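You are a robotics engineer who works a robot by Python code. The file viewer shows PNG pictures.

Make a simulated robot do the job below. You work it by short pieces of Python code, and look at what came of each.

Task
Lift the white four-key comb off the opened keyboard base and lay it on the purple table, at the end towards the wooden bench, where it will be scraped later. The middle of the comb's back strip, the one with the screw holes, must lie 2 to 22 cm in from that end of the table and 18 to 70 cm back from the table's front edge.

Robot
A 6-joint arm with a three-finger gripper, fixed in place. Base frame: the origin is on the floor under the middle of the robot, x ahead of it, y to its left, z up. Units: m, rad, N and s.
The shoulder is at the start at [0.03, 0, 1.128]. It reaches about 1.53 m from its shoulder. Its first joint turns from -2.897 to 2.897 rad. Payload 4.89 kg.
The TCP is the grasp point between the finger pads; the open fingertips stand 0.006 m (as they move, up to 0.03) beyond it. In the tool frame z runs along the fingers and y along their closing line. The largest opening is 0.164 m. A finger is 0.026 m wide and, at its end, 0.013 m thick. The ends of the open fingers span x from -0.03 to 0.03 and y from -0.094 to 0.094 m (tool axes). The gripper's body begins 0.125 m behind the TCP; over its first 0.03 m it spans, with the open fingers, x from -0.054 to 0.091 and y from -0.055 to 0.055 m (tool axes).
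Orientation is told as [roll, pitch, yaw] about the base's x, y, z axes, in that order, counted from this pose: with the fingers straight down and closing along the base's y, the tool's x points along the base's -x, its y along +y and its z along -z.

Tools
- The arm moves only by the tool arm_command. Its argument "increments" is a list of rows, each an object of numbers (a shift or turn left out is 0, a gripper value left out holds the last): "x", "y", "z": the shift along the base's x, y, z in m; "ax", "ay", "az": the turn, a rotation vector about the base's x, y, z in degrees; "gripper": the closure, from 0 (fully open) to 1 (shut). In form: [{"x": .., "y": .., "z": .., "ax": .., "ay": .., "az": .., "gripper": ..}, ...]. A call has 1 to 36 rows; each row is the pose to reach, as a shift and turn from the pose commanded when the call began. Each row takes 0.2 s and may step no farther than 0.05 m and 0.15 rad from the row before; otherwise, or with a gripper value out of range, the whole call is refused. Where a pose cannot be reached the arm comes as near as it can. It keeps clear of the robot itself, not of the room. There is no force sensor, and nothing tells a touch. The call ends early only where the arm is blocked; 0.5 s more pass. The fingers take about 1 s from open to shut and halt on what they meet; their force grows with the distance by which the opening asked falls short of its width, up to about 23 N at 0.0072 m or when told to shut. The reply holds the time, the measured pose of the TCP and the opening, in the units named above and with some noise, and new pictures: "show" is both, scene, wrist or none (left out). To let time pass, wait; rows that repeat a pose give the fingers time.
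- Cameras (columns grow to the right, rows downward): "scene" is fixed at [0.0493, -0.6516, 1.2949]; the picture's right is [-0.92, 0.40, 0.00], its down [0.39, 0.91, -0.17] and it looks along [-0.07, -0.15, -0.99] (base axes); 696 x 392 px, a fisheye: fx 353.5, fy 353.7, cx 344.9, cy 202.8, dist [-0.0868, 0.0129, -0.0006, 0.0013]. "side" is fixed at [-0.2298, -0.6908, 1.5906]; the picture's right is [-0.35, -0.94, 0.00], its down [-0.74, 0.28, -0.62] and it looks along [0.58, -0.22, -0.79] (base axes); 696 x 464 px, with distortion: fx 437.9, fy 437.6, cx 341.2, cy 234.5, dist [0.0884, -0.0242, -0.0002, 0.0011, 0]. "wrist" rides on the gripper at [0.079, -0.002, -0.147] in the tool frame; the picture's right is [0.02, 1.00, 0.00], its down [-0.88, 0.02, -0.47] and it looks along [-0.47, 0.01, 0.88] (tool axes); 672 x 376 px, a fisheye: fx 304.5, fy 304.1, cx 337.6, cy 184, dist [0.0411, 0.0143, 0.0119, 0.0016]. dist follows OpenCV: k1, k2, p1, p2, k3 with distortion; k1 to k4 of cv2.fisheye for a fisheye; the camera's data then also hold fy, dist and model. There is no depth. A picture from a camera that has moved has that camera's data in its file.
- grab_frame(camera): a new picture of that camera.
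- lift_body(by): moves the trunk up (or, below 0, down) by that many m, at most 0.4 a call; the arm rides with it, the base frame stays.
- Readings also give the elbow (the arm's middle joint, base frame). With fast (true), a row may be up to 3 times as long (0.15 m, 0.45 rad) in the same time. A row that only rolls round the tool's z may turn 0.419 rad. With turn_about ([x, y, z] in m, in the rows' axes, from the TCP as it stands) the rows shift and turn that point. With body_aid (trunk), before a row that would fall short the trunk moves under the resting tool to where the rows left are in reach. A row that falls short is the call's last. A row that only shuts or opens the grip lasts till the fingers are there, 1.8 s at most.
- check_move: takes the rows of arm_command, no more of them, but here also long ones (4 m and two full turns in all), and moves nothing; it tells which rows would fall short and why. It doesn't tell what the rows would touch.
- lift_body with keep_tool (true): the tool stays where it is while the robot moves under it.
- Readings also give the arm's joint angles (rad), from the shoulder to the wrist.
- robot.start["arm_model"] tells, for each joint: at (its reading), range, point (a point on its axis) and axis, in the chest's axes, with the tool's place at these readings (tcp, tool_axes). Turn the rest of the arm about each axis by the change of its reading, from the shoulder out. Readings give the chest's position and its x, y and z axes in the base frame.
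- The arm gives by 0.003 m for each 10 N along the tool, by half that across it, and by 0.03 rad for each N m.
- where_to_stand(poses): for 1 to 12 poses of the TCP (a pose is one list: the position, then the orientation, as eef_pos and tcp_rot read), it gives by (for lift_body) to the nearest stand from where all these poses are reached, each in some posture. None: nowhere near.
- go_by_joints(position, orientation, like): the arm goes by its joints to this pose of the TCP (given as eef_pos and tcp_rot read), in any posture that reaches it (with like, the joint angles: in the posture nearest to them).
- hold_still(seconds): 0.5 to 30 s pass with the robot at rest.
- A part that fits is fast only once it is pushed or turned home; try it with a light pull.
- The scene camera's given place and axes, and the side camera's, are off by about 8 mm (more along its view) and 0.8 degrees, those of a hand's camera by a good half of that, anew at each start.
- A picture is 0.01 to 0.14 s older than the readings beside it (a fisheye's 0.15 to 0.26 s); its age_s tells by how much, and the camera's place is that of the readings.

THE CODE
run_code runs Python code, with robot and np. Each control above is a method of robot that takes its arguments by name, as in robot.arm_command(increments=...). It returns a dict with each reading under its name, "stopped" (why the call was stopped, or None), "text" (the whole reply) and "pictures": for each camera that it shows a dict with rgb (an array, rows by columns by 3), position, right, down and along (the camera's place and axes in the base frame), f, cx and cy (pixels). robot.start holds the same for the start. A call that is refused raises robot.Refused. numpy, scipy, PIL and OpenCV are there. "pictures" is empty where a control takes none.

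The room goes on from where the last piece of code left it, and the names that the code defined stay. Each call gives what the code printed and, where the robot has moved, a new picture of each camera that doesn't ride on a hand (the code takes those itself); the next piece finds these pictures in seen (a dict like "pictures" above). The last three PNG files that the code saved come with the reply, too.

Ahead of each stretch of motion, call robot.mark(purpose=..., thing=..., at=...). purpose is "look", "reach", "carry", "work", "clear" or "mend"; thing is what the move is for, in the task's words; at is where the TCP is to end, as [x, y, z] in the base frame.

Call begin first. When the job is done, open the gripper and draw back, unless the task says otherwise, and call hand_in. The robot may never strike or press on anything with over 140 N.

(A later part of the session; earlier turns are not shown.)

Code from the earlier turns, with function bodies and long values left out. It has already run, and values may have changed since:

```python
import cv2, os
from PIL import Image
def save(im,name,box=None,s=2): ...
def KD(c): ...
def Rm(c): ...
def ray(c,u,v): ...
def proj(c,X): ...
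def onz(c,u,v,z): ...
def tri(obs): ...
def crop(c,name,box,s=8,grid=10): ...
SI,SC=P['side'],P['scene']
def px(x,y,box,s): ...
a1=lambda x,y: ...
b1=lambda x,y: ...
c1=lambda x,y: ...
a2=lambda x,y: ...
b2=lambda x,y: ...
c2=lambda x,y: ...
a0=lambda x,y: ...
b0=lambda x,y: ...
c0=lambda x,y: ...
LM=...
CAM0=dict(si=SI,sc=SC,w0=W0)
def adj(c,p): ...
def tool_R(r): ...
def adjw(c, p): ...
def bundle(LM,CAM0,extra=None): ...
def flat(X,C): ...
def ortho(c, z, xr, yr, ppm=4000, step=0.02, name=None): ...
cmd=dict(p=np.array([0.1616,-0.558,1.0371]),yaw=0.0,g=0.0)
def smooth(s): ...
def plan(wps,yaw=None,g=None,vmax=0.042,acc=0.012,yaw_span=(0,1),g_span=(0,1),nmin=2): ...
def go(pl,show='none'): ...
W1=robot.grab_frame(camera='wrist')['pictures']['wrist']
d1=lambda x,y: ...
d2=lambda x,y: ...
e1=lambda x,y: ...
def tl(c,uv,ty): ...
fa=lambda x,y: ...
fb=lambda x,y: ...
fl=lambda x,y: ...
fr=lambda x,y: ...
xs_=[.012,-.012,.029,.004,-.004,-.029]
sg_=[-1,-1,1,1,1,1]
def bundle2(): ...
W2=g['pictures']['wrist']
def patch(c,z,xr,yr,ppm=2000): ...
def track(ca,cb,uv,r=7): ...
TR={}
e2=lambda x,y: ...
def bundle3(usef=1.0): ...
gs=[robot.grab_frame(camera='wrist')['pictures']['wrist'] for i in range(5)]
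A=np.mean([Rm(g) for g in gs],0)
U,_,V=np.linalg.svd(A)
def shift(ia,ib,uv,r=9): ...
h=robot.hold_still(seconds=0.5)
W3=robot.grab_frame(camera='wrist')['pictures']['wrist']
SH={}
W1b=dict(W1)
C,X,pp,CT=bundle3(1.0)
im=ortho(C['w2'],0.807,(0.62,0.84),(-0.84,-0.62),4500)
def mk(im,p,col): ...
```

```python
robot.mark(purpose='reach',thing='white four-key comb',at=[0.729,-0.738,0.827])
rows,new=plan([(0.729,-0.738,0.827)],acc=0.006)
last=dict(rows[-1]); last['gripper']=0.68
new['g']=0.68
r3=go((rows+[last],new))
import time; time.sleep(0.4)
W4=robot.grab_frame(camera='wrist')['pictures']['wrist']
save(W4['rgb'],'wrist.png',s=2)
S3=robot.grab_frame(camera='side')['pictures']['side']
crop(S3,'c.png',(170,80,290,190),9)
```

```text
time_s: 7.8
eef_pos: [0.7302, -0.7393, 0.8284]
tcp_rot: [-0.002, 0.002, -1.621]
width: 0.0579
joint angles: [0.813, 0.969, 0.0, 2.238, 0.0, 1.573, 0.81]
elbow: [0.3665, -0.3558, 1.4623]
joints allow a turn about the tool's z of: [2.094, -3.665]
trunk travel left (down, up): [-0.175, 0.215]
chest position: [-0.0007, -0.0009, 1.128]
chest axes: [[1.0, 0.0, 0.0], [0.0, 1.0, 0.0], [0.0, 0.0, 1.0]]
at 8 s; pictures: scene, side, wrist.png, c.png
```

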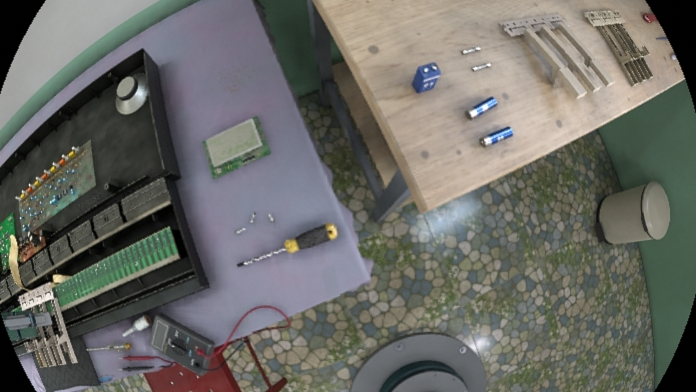

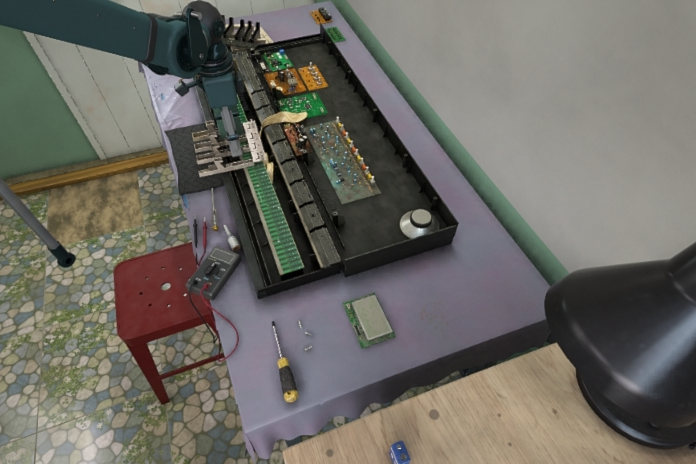

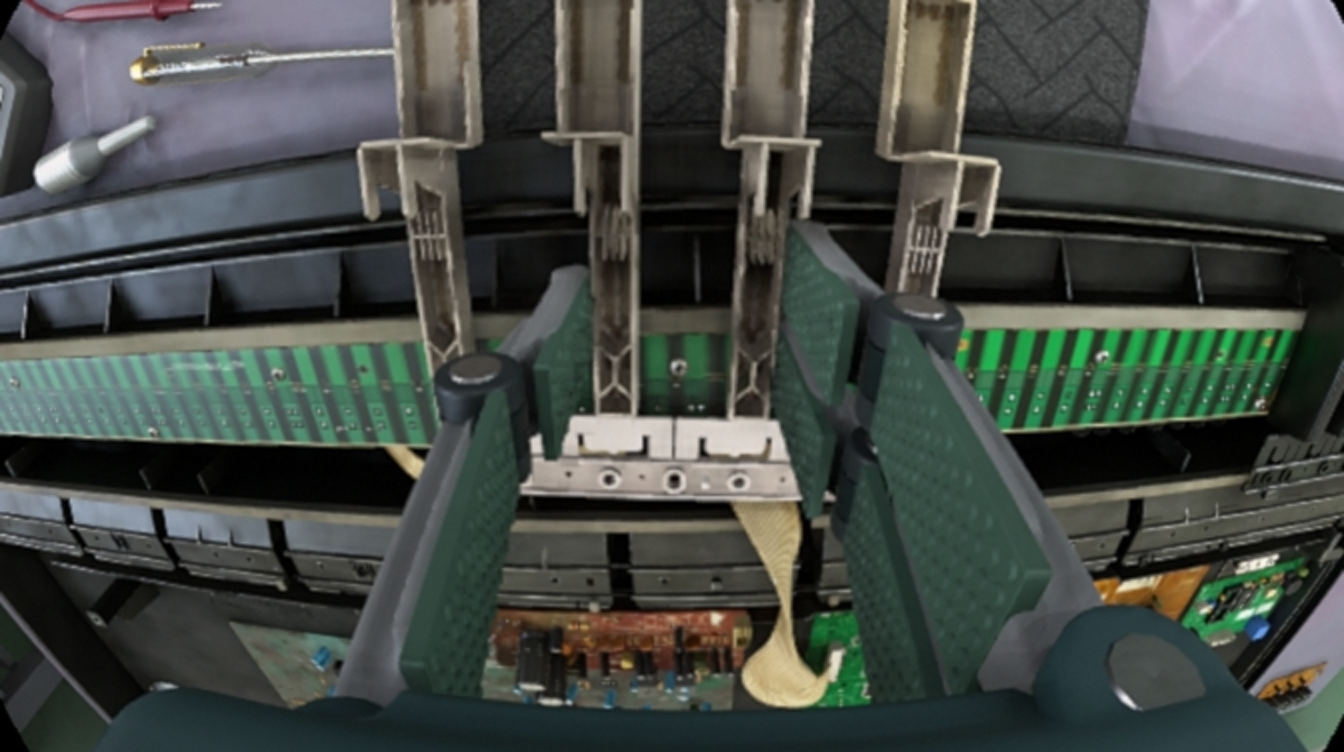

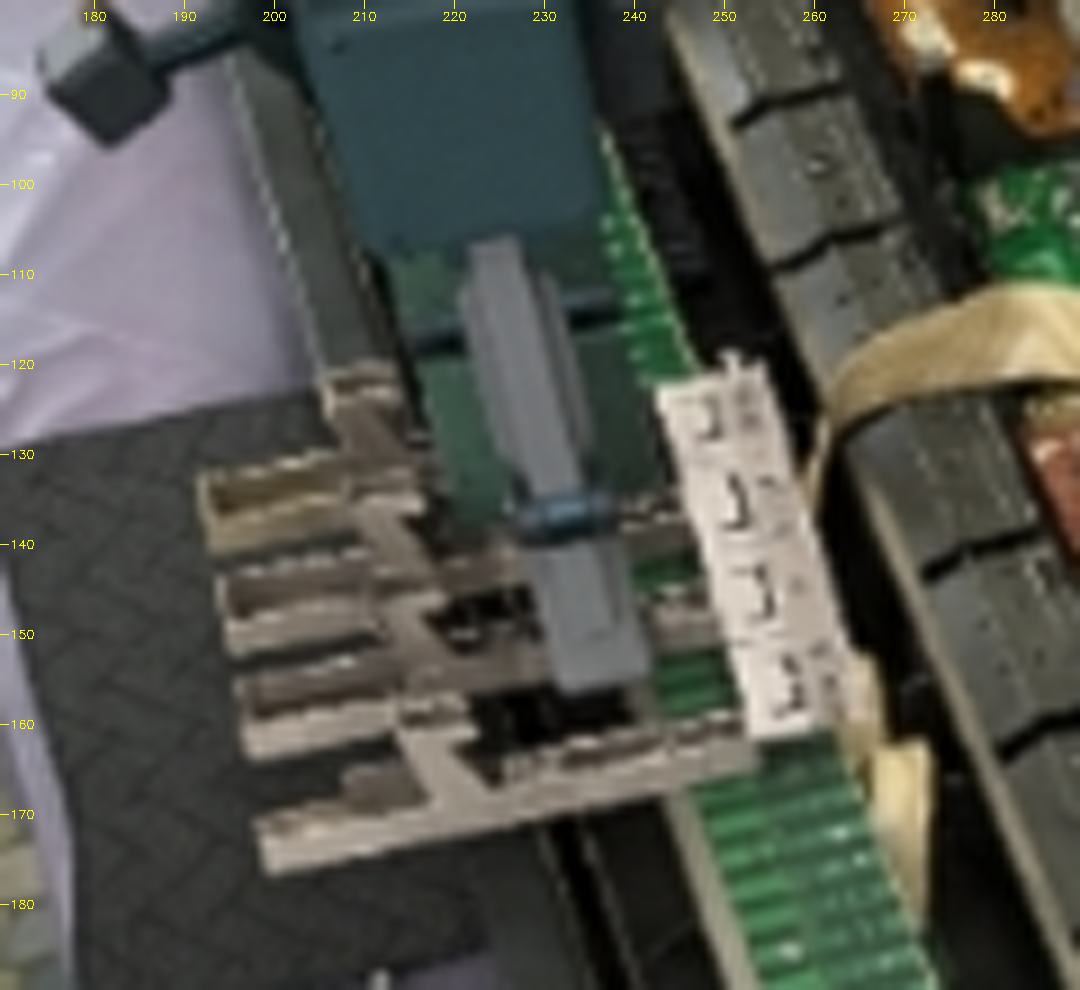

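```python
robot.mark(purpose='carry',thing='white four-key comb',at=[0.729,-0.735,0.91])
r4=go(plan([(0.729,-0.735,0.91)],acc=0.007))
W5=robot.grab_frame(camera='wrist')['pictures']['wrist']
save(W5['rgb'],'wrist.png',s=2)
S4=robot.grab_frame(camera='side')['pictures']['side']
crop(S4,'c.png',(160,60,300,190),8)
for n,uv in dict(holeM=(337,240),hook1=(182,74),hook4=(497,82),k2=(300,20)).items(): print(n,*shift(W4['rgb'],W5['rgb'],uv,7))
```

```text
time_s: 9.4
eef_pos: [0.7303, -0.7365, 0.9113]
tcp_rot: [-0.002, 0.0, -1.621]
width: 0.0579
joint angles: [0.81, 0.88, 0.0, 2.145, 0.0, 1.573, 0.812]
elbow: [0.3418, -0.3309, 1.5028]
joints allow a turn about the tool's z of: [2.094, -3.665]
trunk travel left (down, up): [-0.175, 0.215]
chest position: [-0.0007, -0.0008, 1.128]
chest axes: [[1.0, 0.0, 0.0], [0.0, 1.0, -0.0001], [0.0, 0.0001, 1.0]]
holeM [0. 0.] 0.9598686695098877
hook1 [ 1.4 -1.2] 0.9149205684661865
hook4 [-1.2 -1.4] 0.9682974219322205
k2 [ 0.  -0.8] 0.9709686636924744
at 9 s; pictures: scene, side, wrist.png, c.png
```

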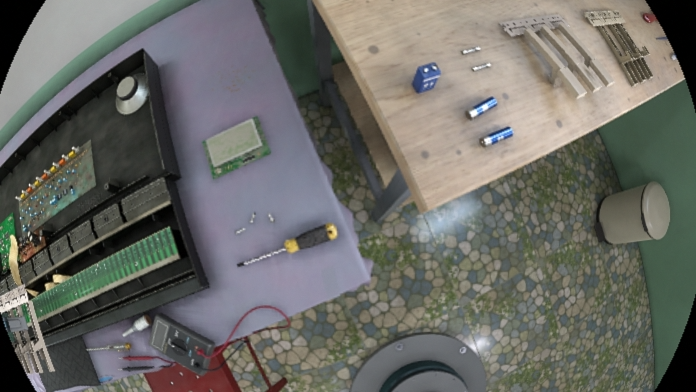

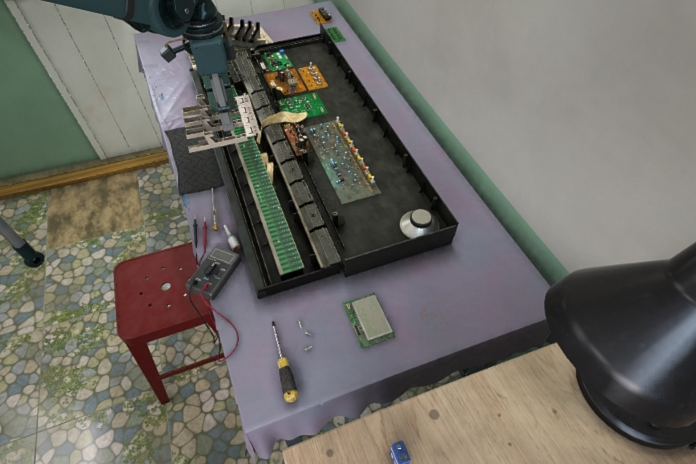

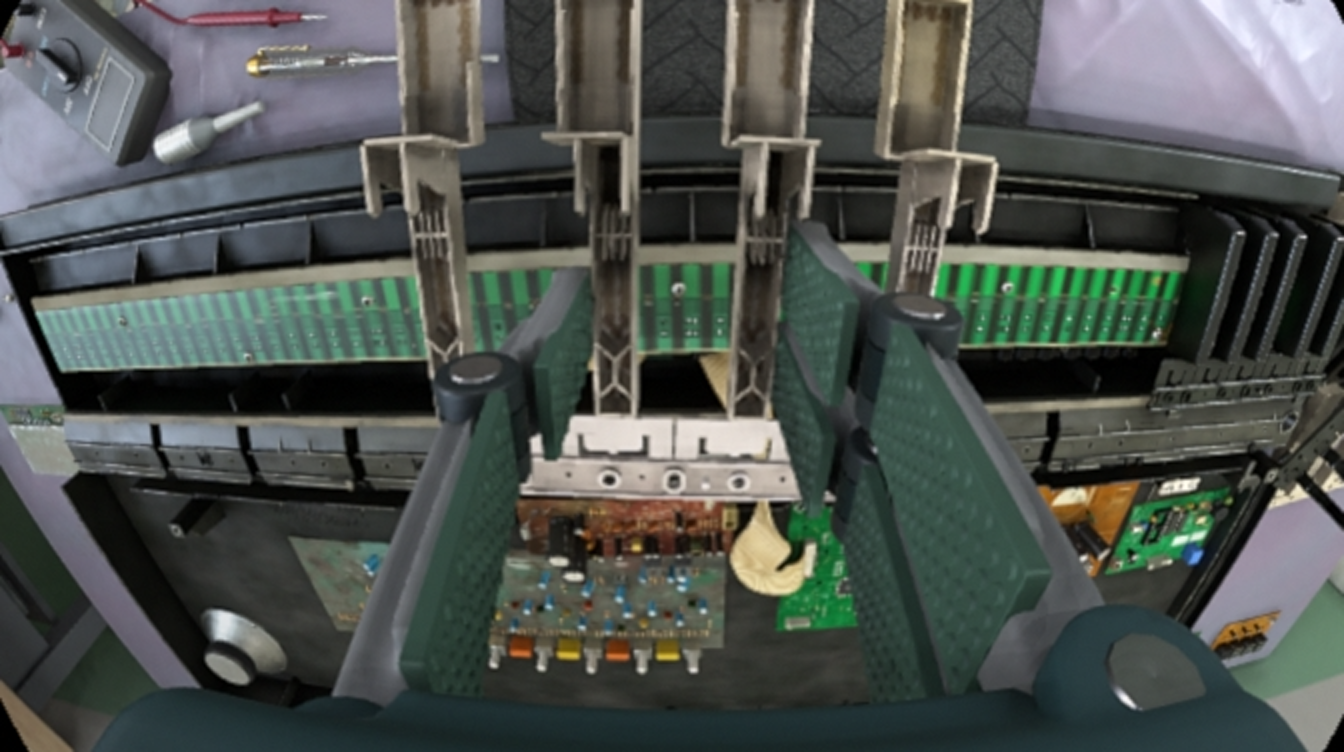

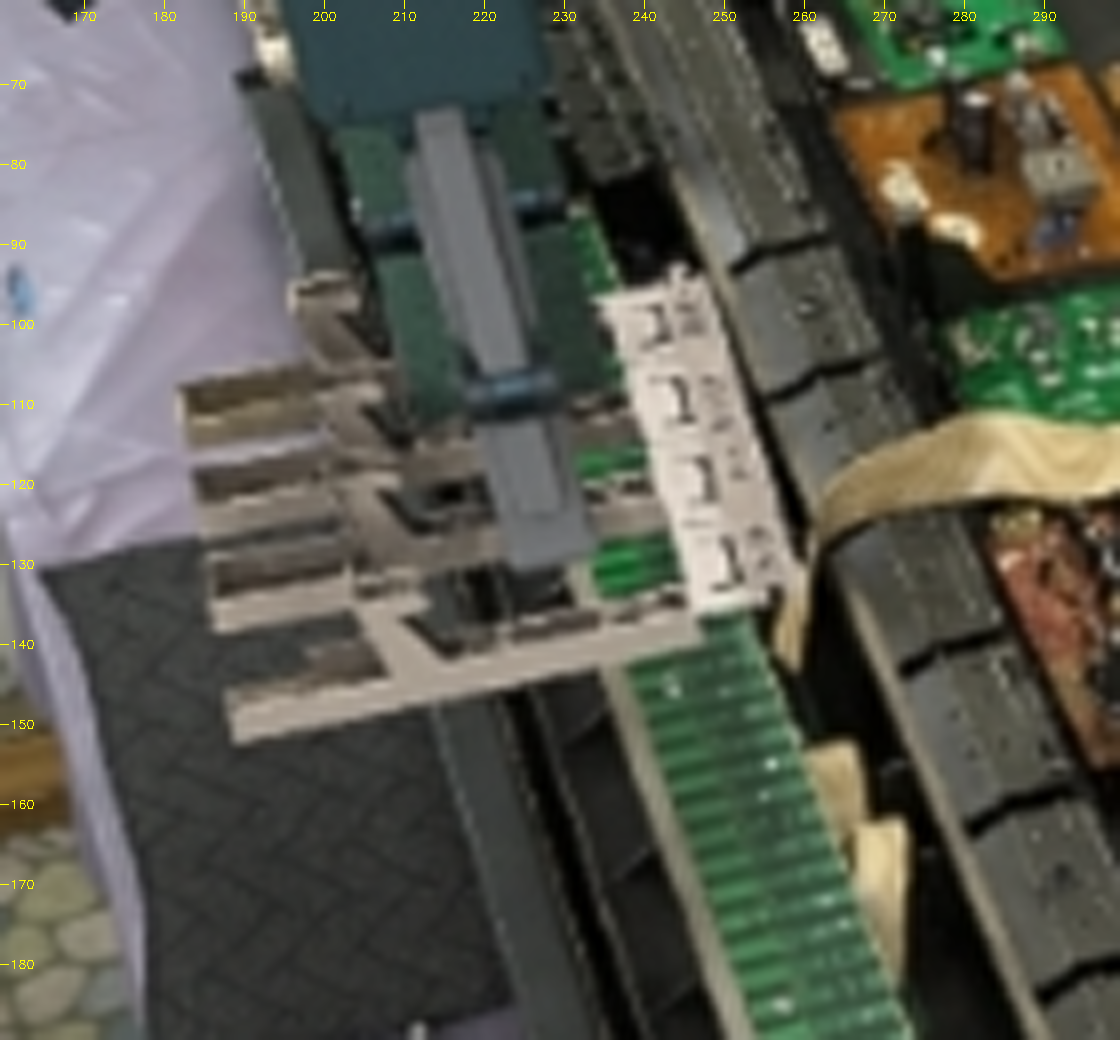

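```python
print('wall top',tri([(C['si'],(457,224)),(C['sc'],(143.5,49.5)),(C['w0'],(23,169))]))
print('end',[onz(C['si'],*q,0.747) for q in((246,433),a1(1075,705))],'front',onz(C['si'],228,372,0.747))
pl=plan([(0.45,-0.90,0.92),(0.20,-1.045,0.912),(0.149,-1.072,0.885),(0.140,-1.075,0.845),(0.140,-1.075,0.802)],yaw=-90,vmax=0.036,acc=0.007,yaw_span=(0,.8))
ck=robot.check_move(increments=pl[0]); print(len(pl[0]),ck['text'])
if 'every row is in reach' in ck['text']:
    robot.mark(purpose='carry',thing='white four-key comb',at=[0.140,-1.075,0.802])
    r5=go(pl)
    W6=robot.grab_frame(camera='wrist')['pictures']['wrist']
    save(W6['rgb'],'wrist.png',s=2)
    for n,uv in dict(holeM=(337,240),hook1=(183,73),hook4=(496,81),k2=(300,20)).items(): print(n,*shift(W5['rgb'],W6['rgb'],uv,7))
```

```text
wall top (array([ 0.2651, -1.151 ,  0.8222]), [array([-0.1,  0.1]), array([-0.7,  0.1]), array([-0. , -0.8])])
end [array([ 0.0237, -0.6027,  0.747 ]), array([ 0.0256, -0.935 ,  0.747 ])] front [ 0.1435 -0.5937  0.747 ]
26 every row is in reach
time_s: 15.1
eef_pos: [0.1402, -1.0762, 0.8033]
tcp_rot: [0.001, -0.001, -1.57]
width: 0.0579
joint angles: [1.468, 1.089, 0.0, 2.157, 0.0, 1.571, 0.103]
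elbow: [0.0858, -0.5236, 1.3988]
joints allow a turn about the tool's z of: [2.793, -2.967]
trunk travel left (down, up): [-0.175, 0.215]
chest position: [-0.0007, -0.0009, 1.128]
chest axes: [[1.0, 0.0, 0.0], [0.0, 1.0, 0.0], [0.0, 0.0, 1.0]]
holeM [0.  0.2] 0.8722644448280334
hook1 [0.4 0.2] 0.8889035582542419
hook4 [-0.2  0.2] 0.9631044268608093
k2 [-0.4  1.2] 0.850216805934906
at 15 s; pictures: scene, side, wrist.png
```

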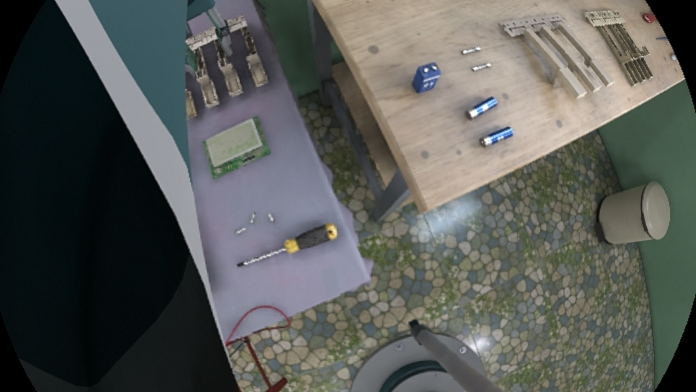

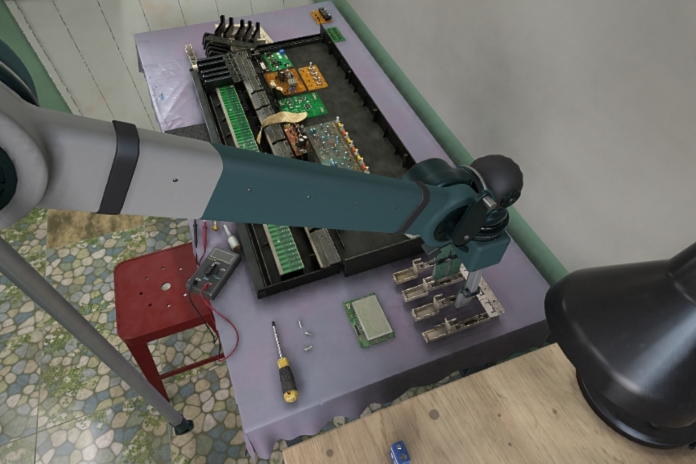

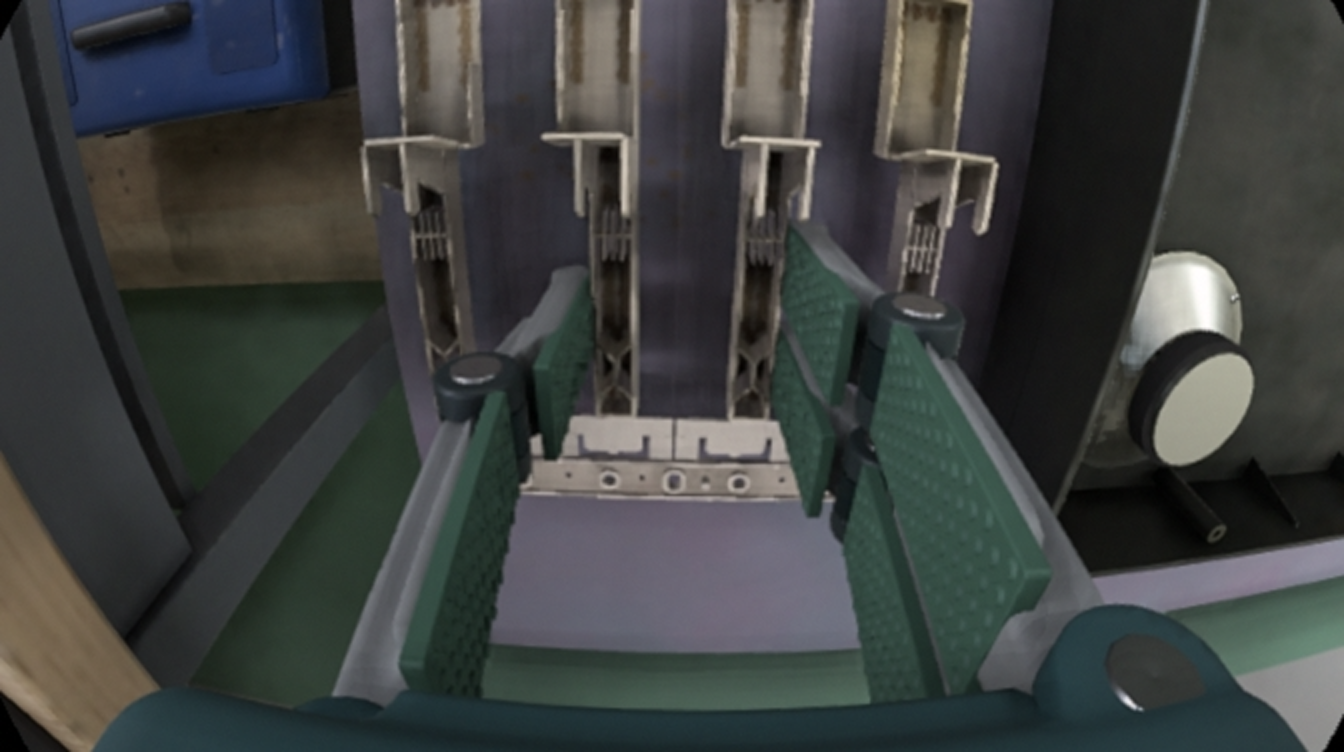

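```python
robot.mark(purpose='carry',thing='white four-key comb',at=[0.140,-1.075,0.7795])
r6=go(plan([(0.140,-1.075,0.7795)],acc=0.004))
time.sleep(0.3)
W7=robot.grab_frame(camera='wrist')['pictures']['wrist']
save(W7['rgb'],'wrist.png',s=2)
for n,uv in dict(holeM=(337,240),hook1=(183,73),hook4=(496,81),hook2=(290,70),hook3=(395,73)).items(): print(n,*shift(W6['rgb'],W7['rgb'],uv,7))
S5=robot.grab_frame(camera='side')['pictures']['side']
crop(S5,'c.png',(380,240,520,360),8)
```

```text
time_s: 16.3
eef_pos: [0.1415, -1.0762, 0.7803]
tcp_rot: [0.001, 0.0, -1.57]
width: 0.0579
joint angles: [1.468, 1.115, 0.0, 2.176, 0.0, 1.573, 0.103]
elbow: [0.0824, -0.5292, 1.3899]
joints allow a turn about the tool's z of: [2.793, -2.967]
trunk travel left (down, up): [-0.175, 0.215]
chest position: [-0.0007, -0.0008, 1.128]
chest axes: [[1.0, 0.0, 0.0], [0.0, 1.0, -0.0001], [0.0, 0.0001, 1.0]]
holeM [ 0.2 -0.2] 0.8940631151199341
hook1 [-2.2  2. ] 0.922463059425354
hook4 [1.6 1.6] 0.9427469372749329
hook2 [0.  0.4] 0.9871771335601807
hook3 [0.2 0.4] 0.9899930953979492
at 16 s; pictures: scene, side, wrist.png, c.png
```

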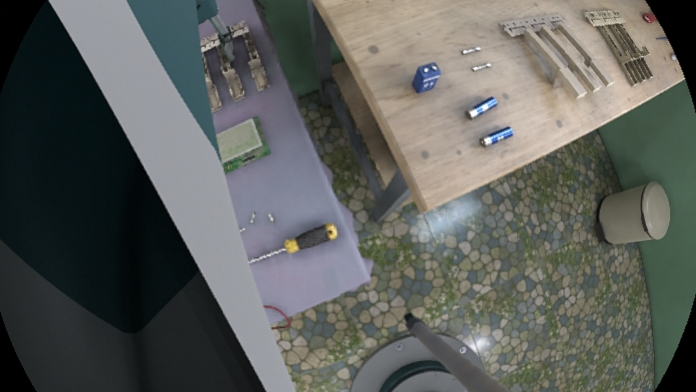

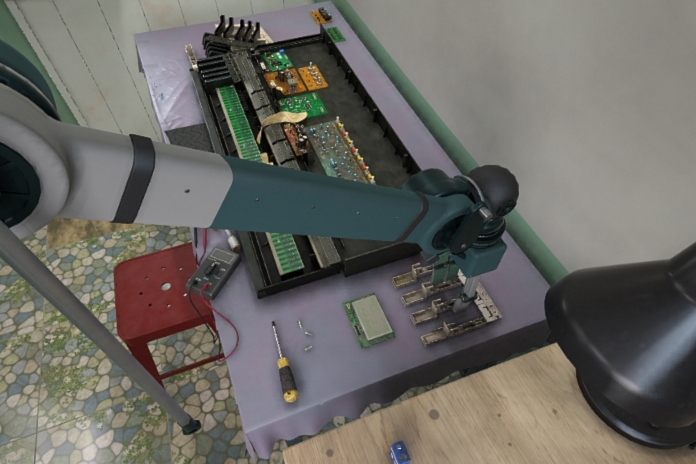

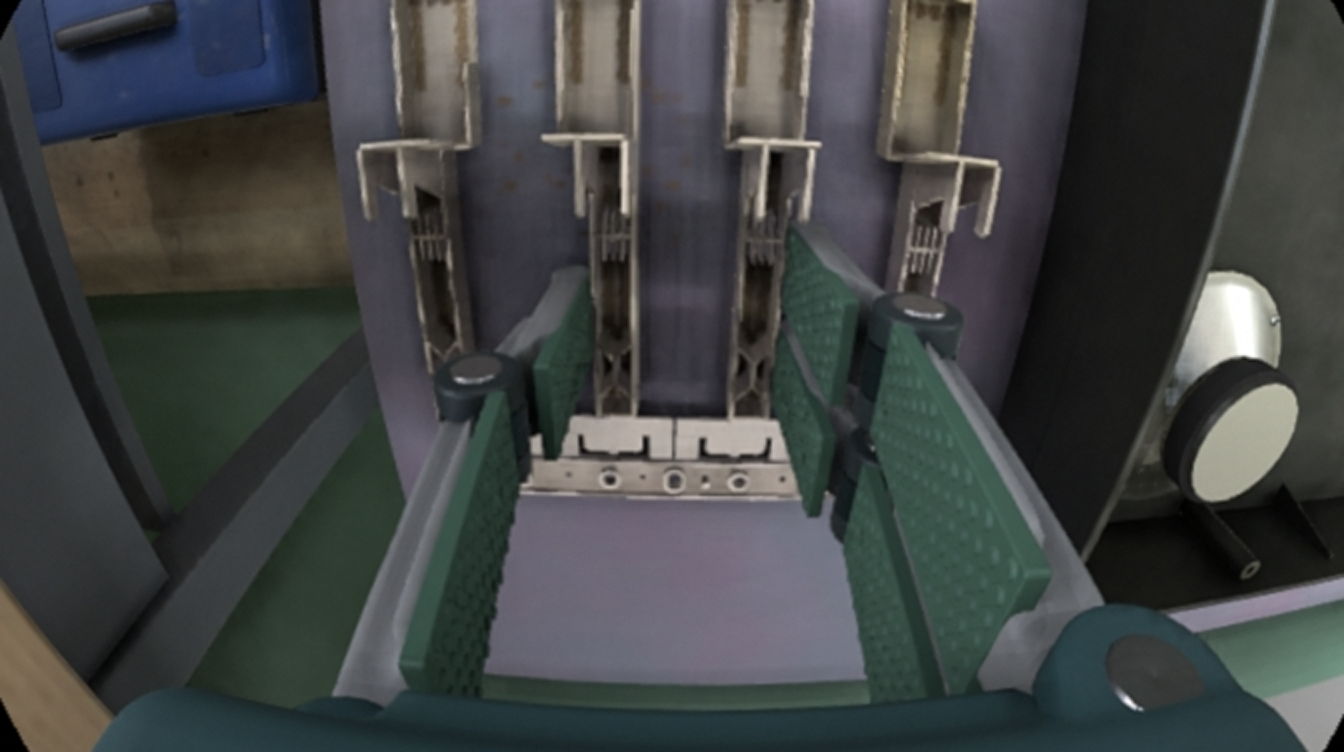

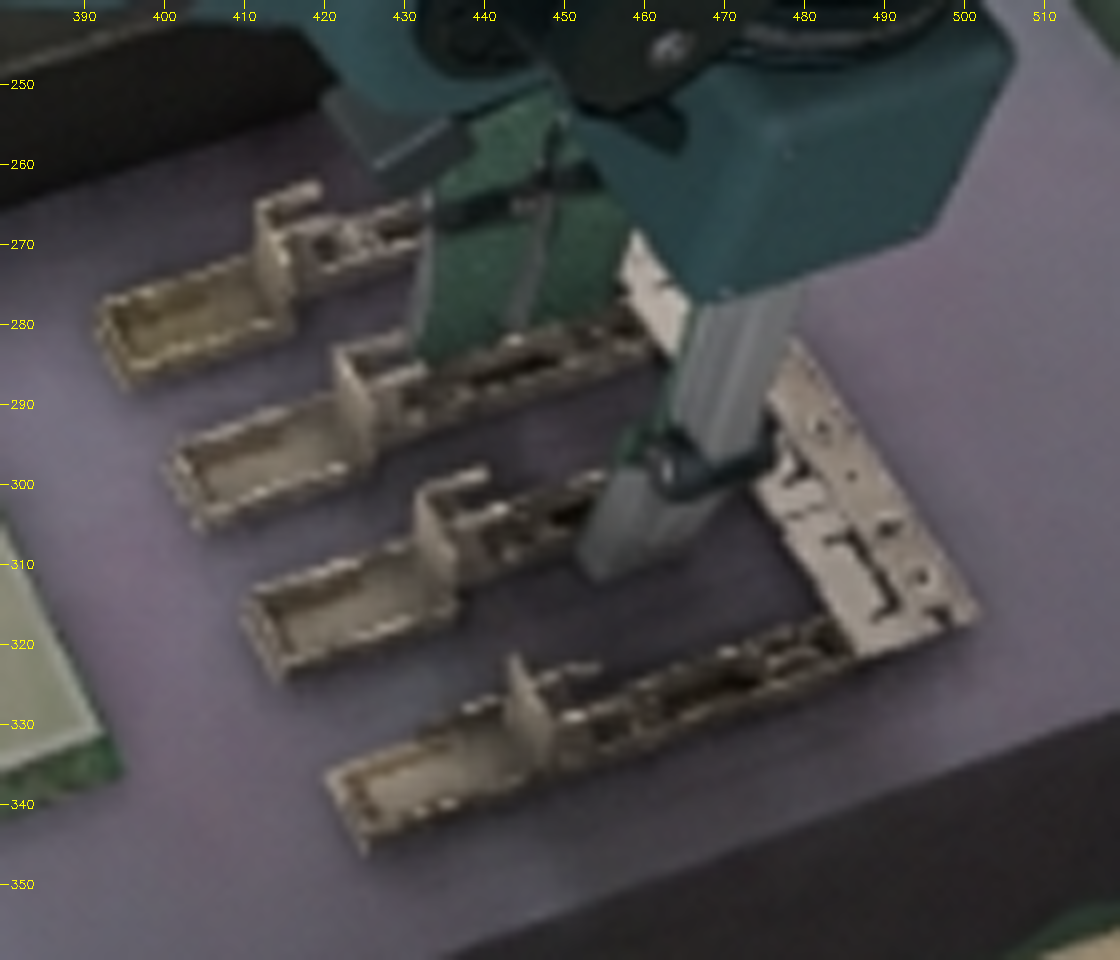

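```python
robot.mark(purpose='clear',thing='white four-key comb',at=[0.165,-1.03,0.96])
cmd['g']=0.52
rows,new=plan([(0.140,-1.075,0.85),(0.165,-1.03,0.96)],g=0.0,g_span=(0.4,0.95),vmax=0.035,acc=0.008)
r7=go(([dict(gripper=0.52)]+rows,new))
W8=robot.grab_frame(camera='wrist')['pictures']['wrist']
save(W8['rgb'],'wrist.png',s=2)
```

```text
time_s: 19.2
eef_pos: [0.1644, -1.031, 0.9616]
tcp_rot: [-0.001, -0.003, -1.57]
width: 0.1637
joint angles: [1.442, 0.869, 0.0, 2.049, -0.002, 1.569, 0.131]
elbow: [0.0919, -0.4479, 1.508]
joints allow a turn about the tool's z of: [2.793, -3.142]
trunk travel left (down, up): [-0.175, 0.215]
chest position: [-0.0006, -0.001, 1.128]
chest axes: [[1.0, 0.0, -0.0001], [0.0, 1.0, 0.0001], [0.0001, -0.0001, 1.0]]
at 19 s; pictures: scene, side, wrist.png
```

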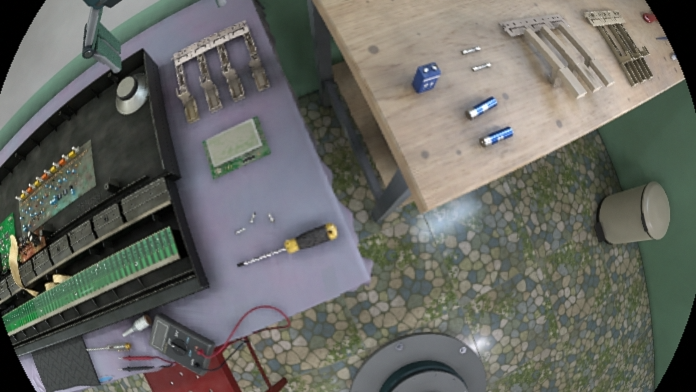

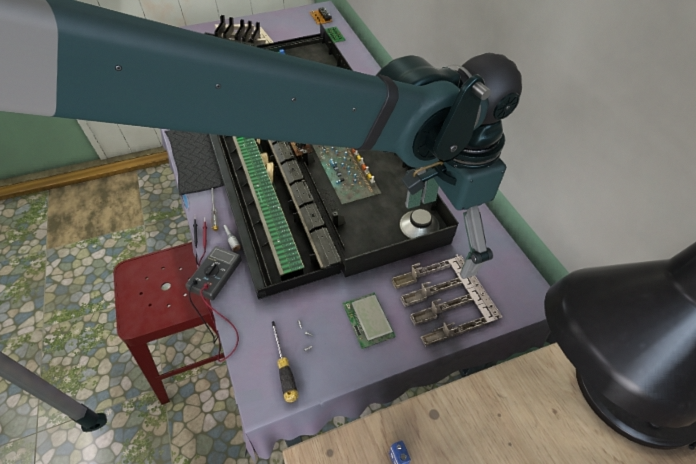

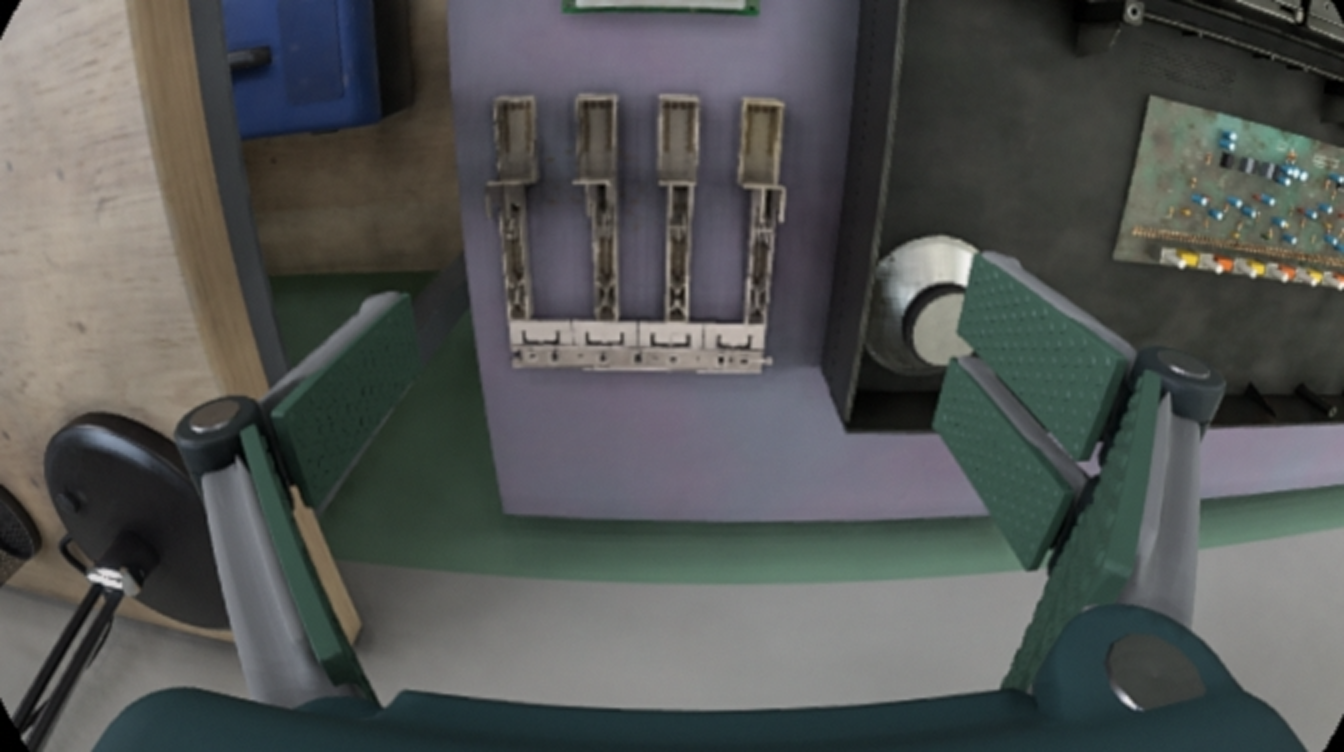

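```python
cs=dict(C['si']);cs['rgb']=seen['side']['rgb']; cc=dict(C['sc']);cc['rgb']=seen['scene']['rgb']; cw=adjw(W8,pp[12:18])
m=onz(cw,319,178.5,0.761); print('strip middle',m,'from end',m[0]-0.0245,'from front',-0.598-m[1])
Image.fromarray(np.hstack([ortho(c,0.755,(-0.05,0.35),(-1.35,-0.55),1200,0.05) for c in(cs,cc,cw)])).save('a.png')
save(np.vstack([SC['rgb'],seen['scene']['rgb']]),'b.png',s=1.5)
```

```text
strip middle [ 0.1386 -1.1389  0.761 ] from end 0.11405487531379158 from front 0.5408935638255171
at 19 s; pictures: a.png, b.png
```

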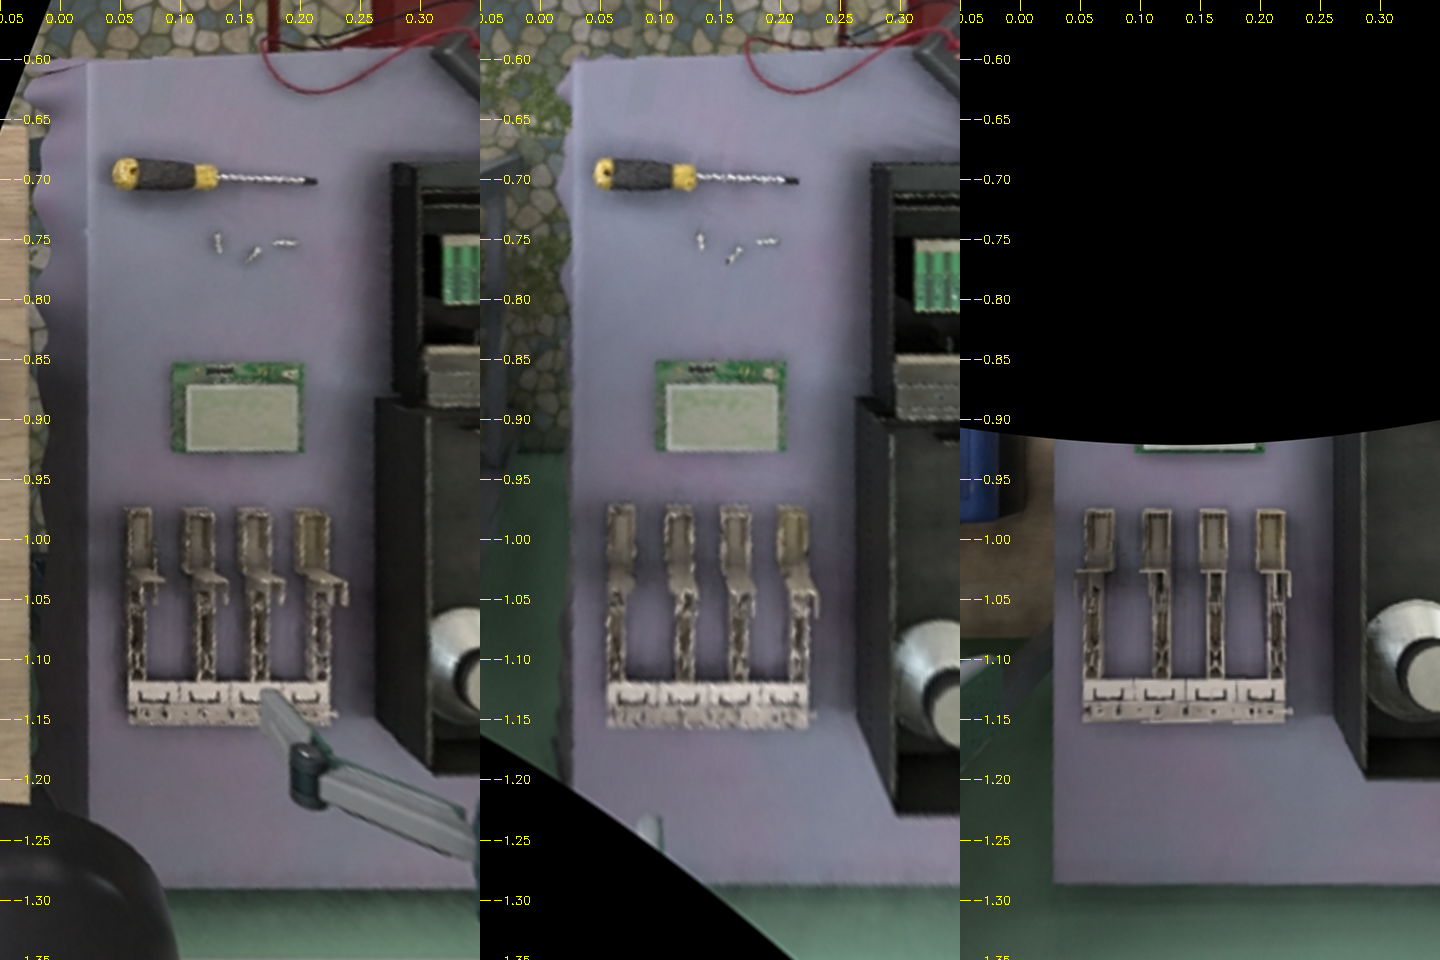

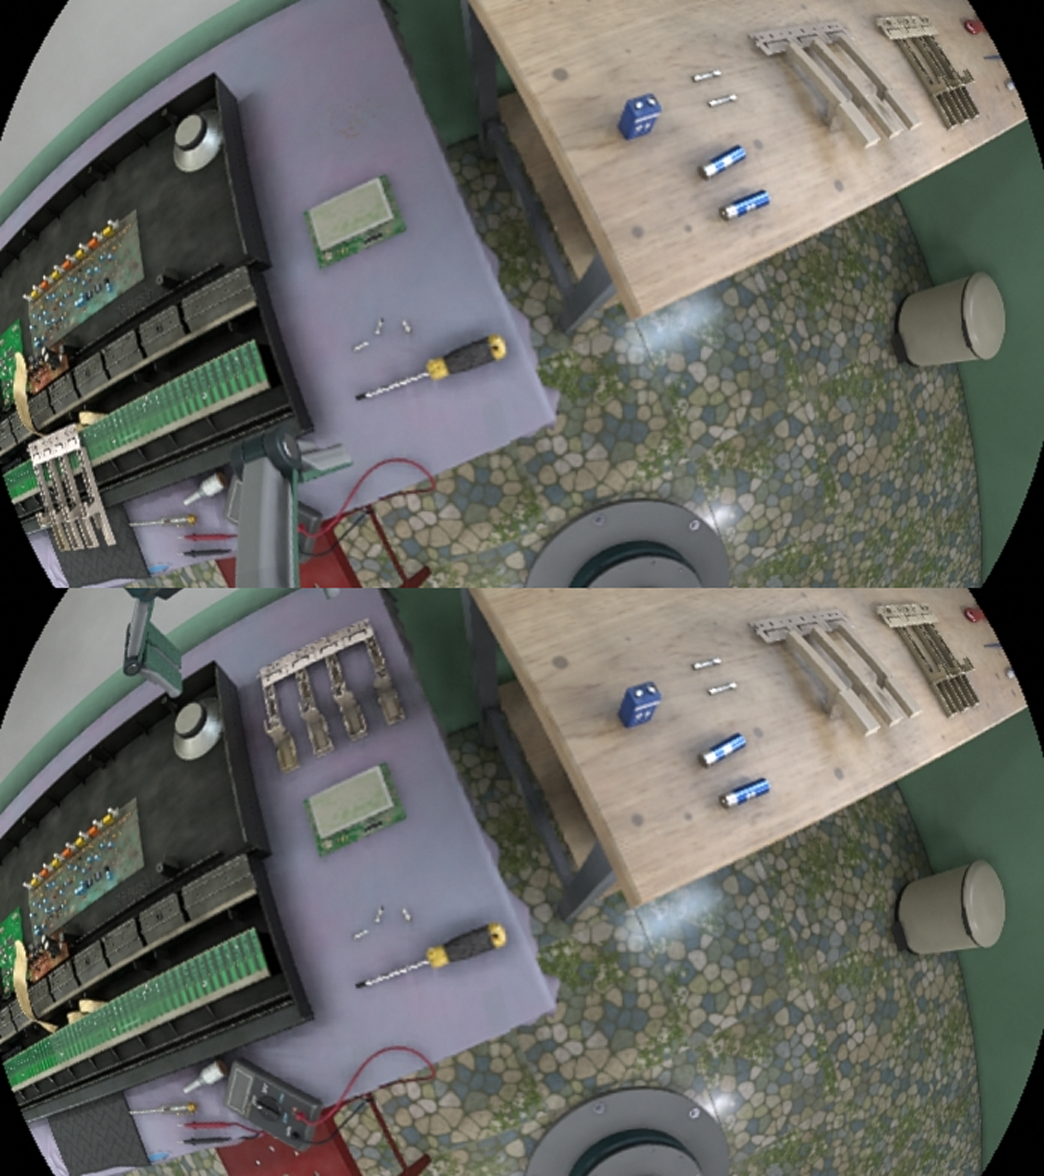

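Request:
hand_in()

```text
Handed in.
```

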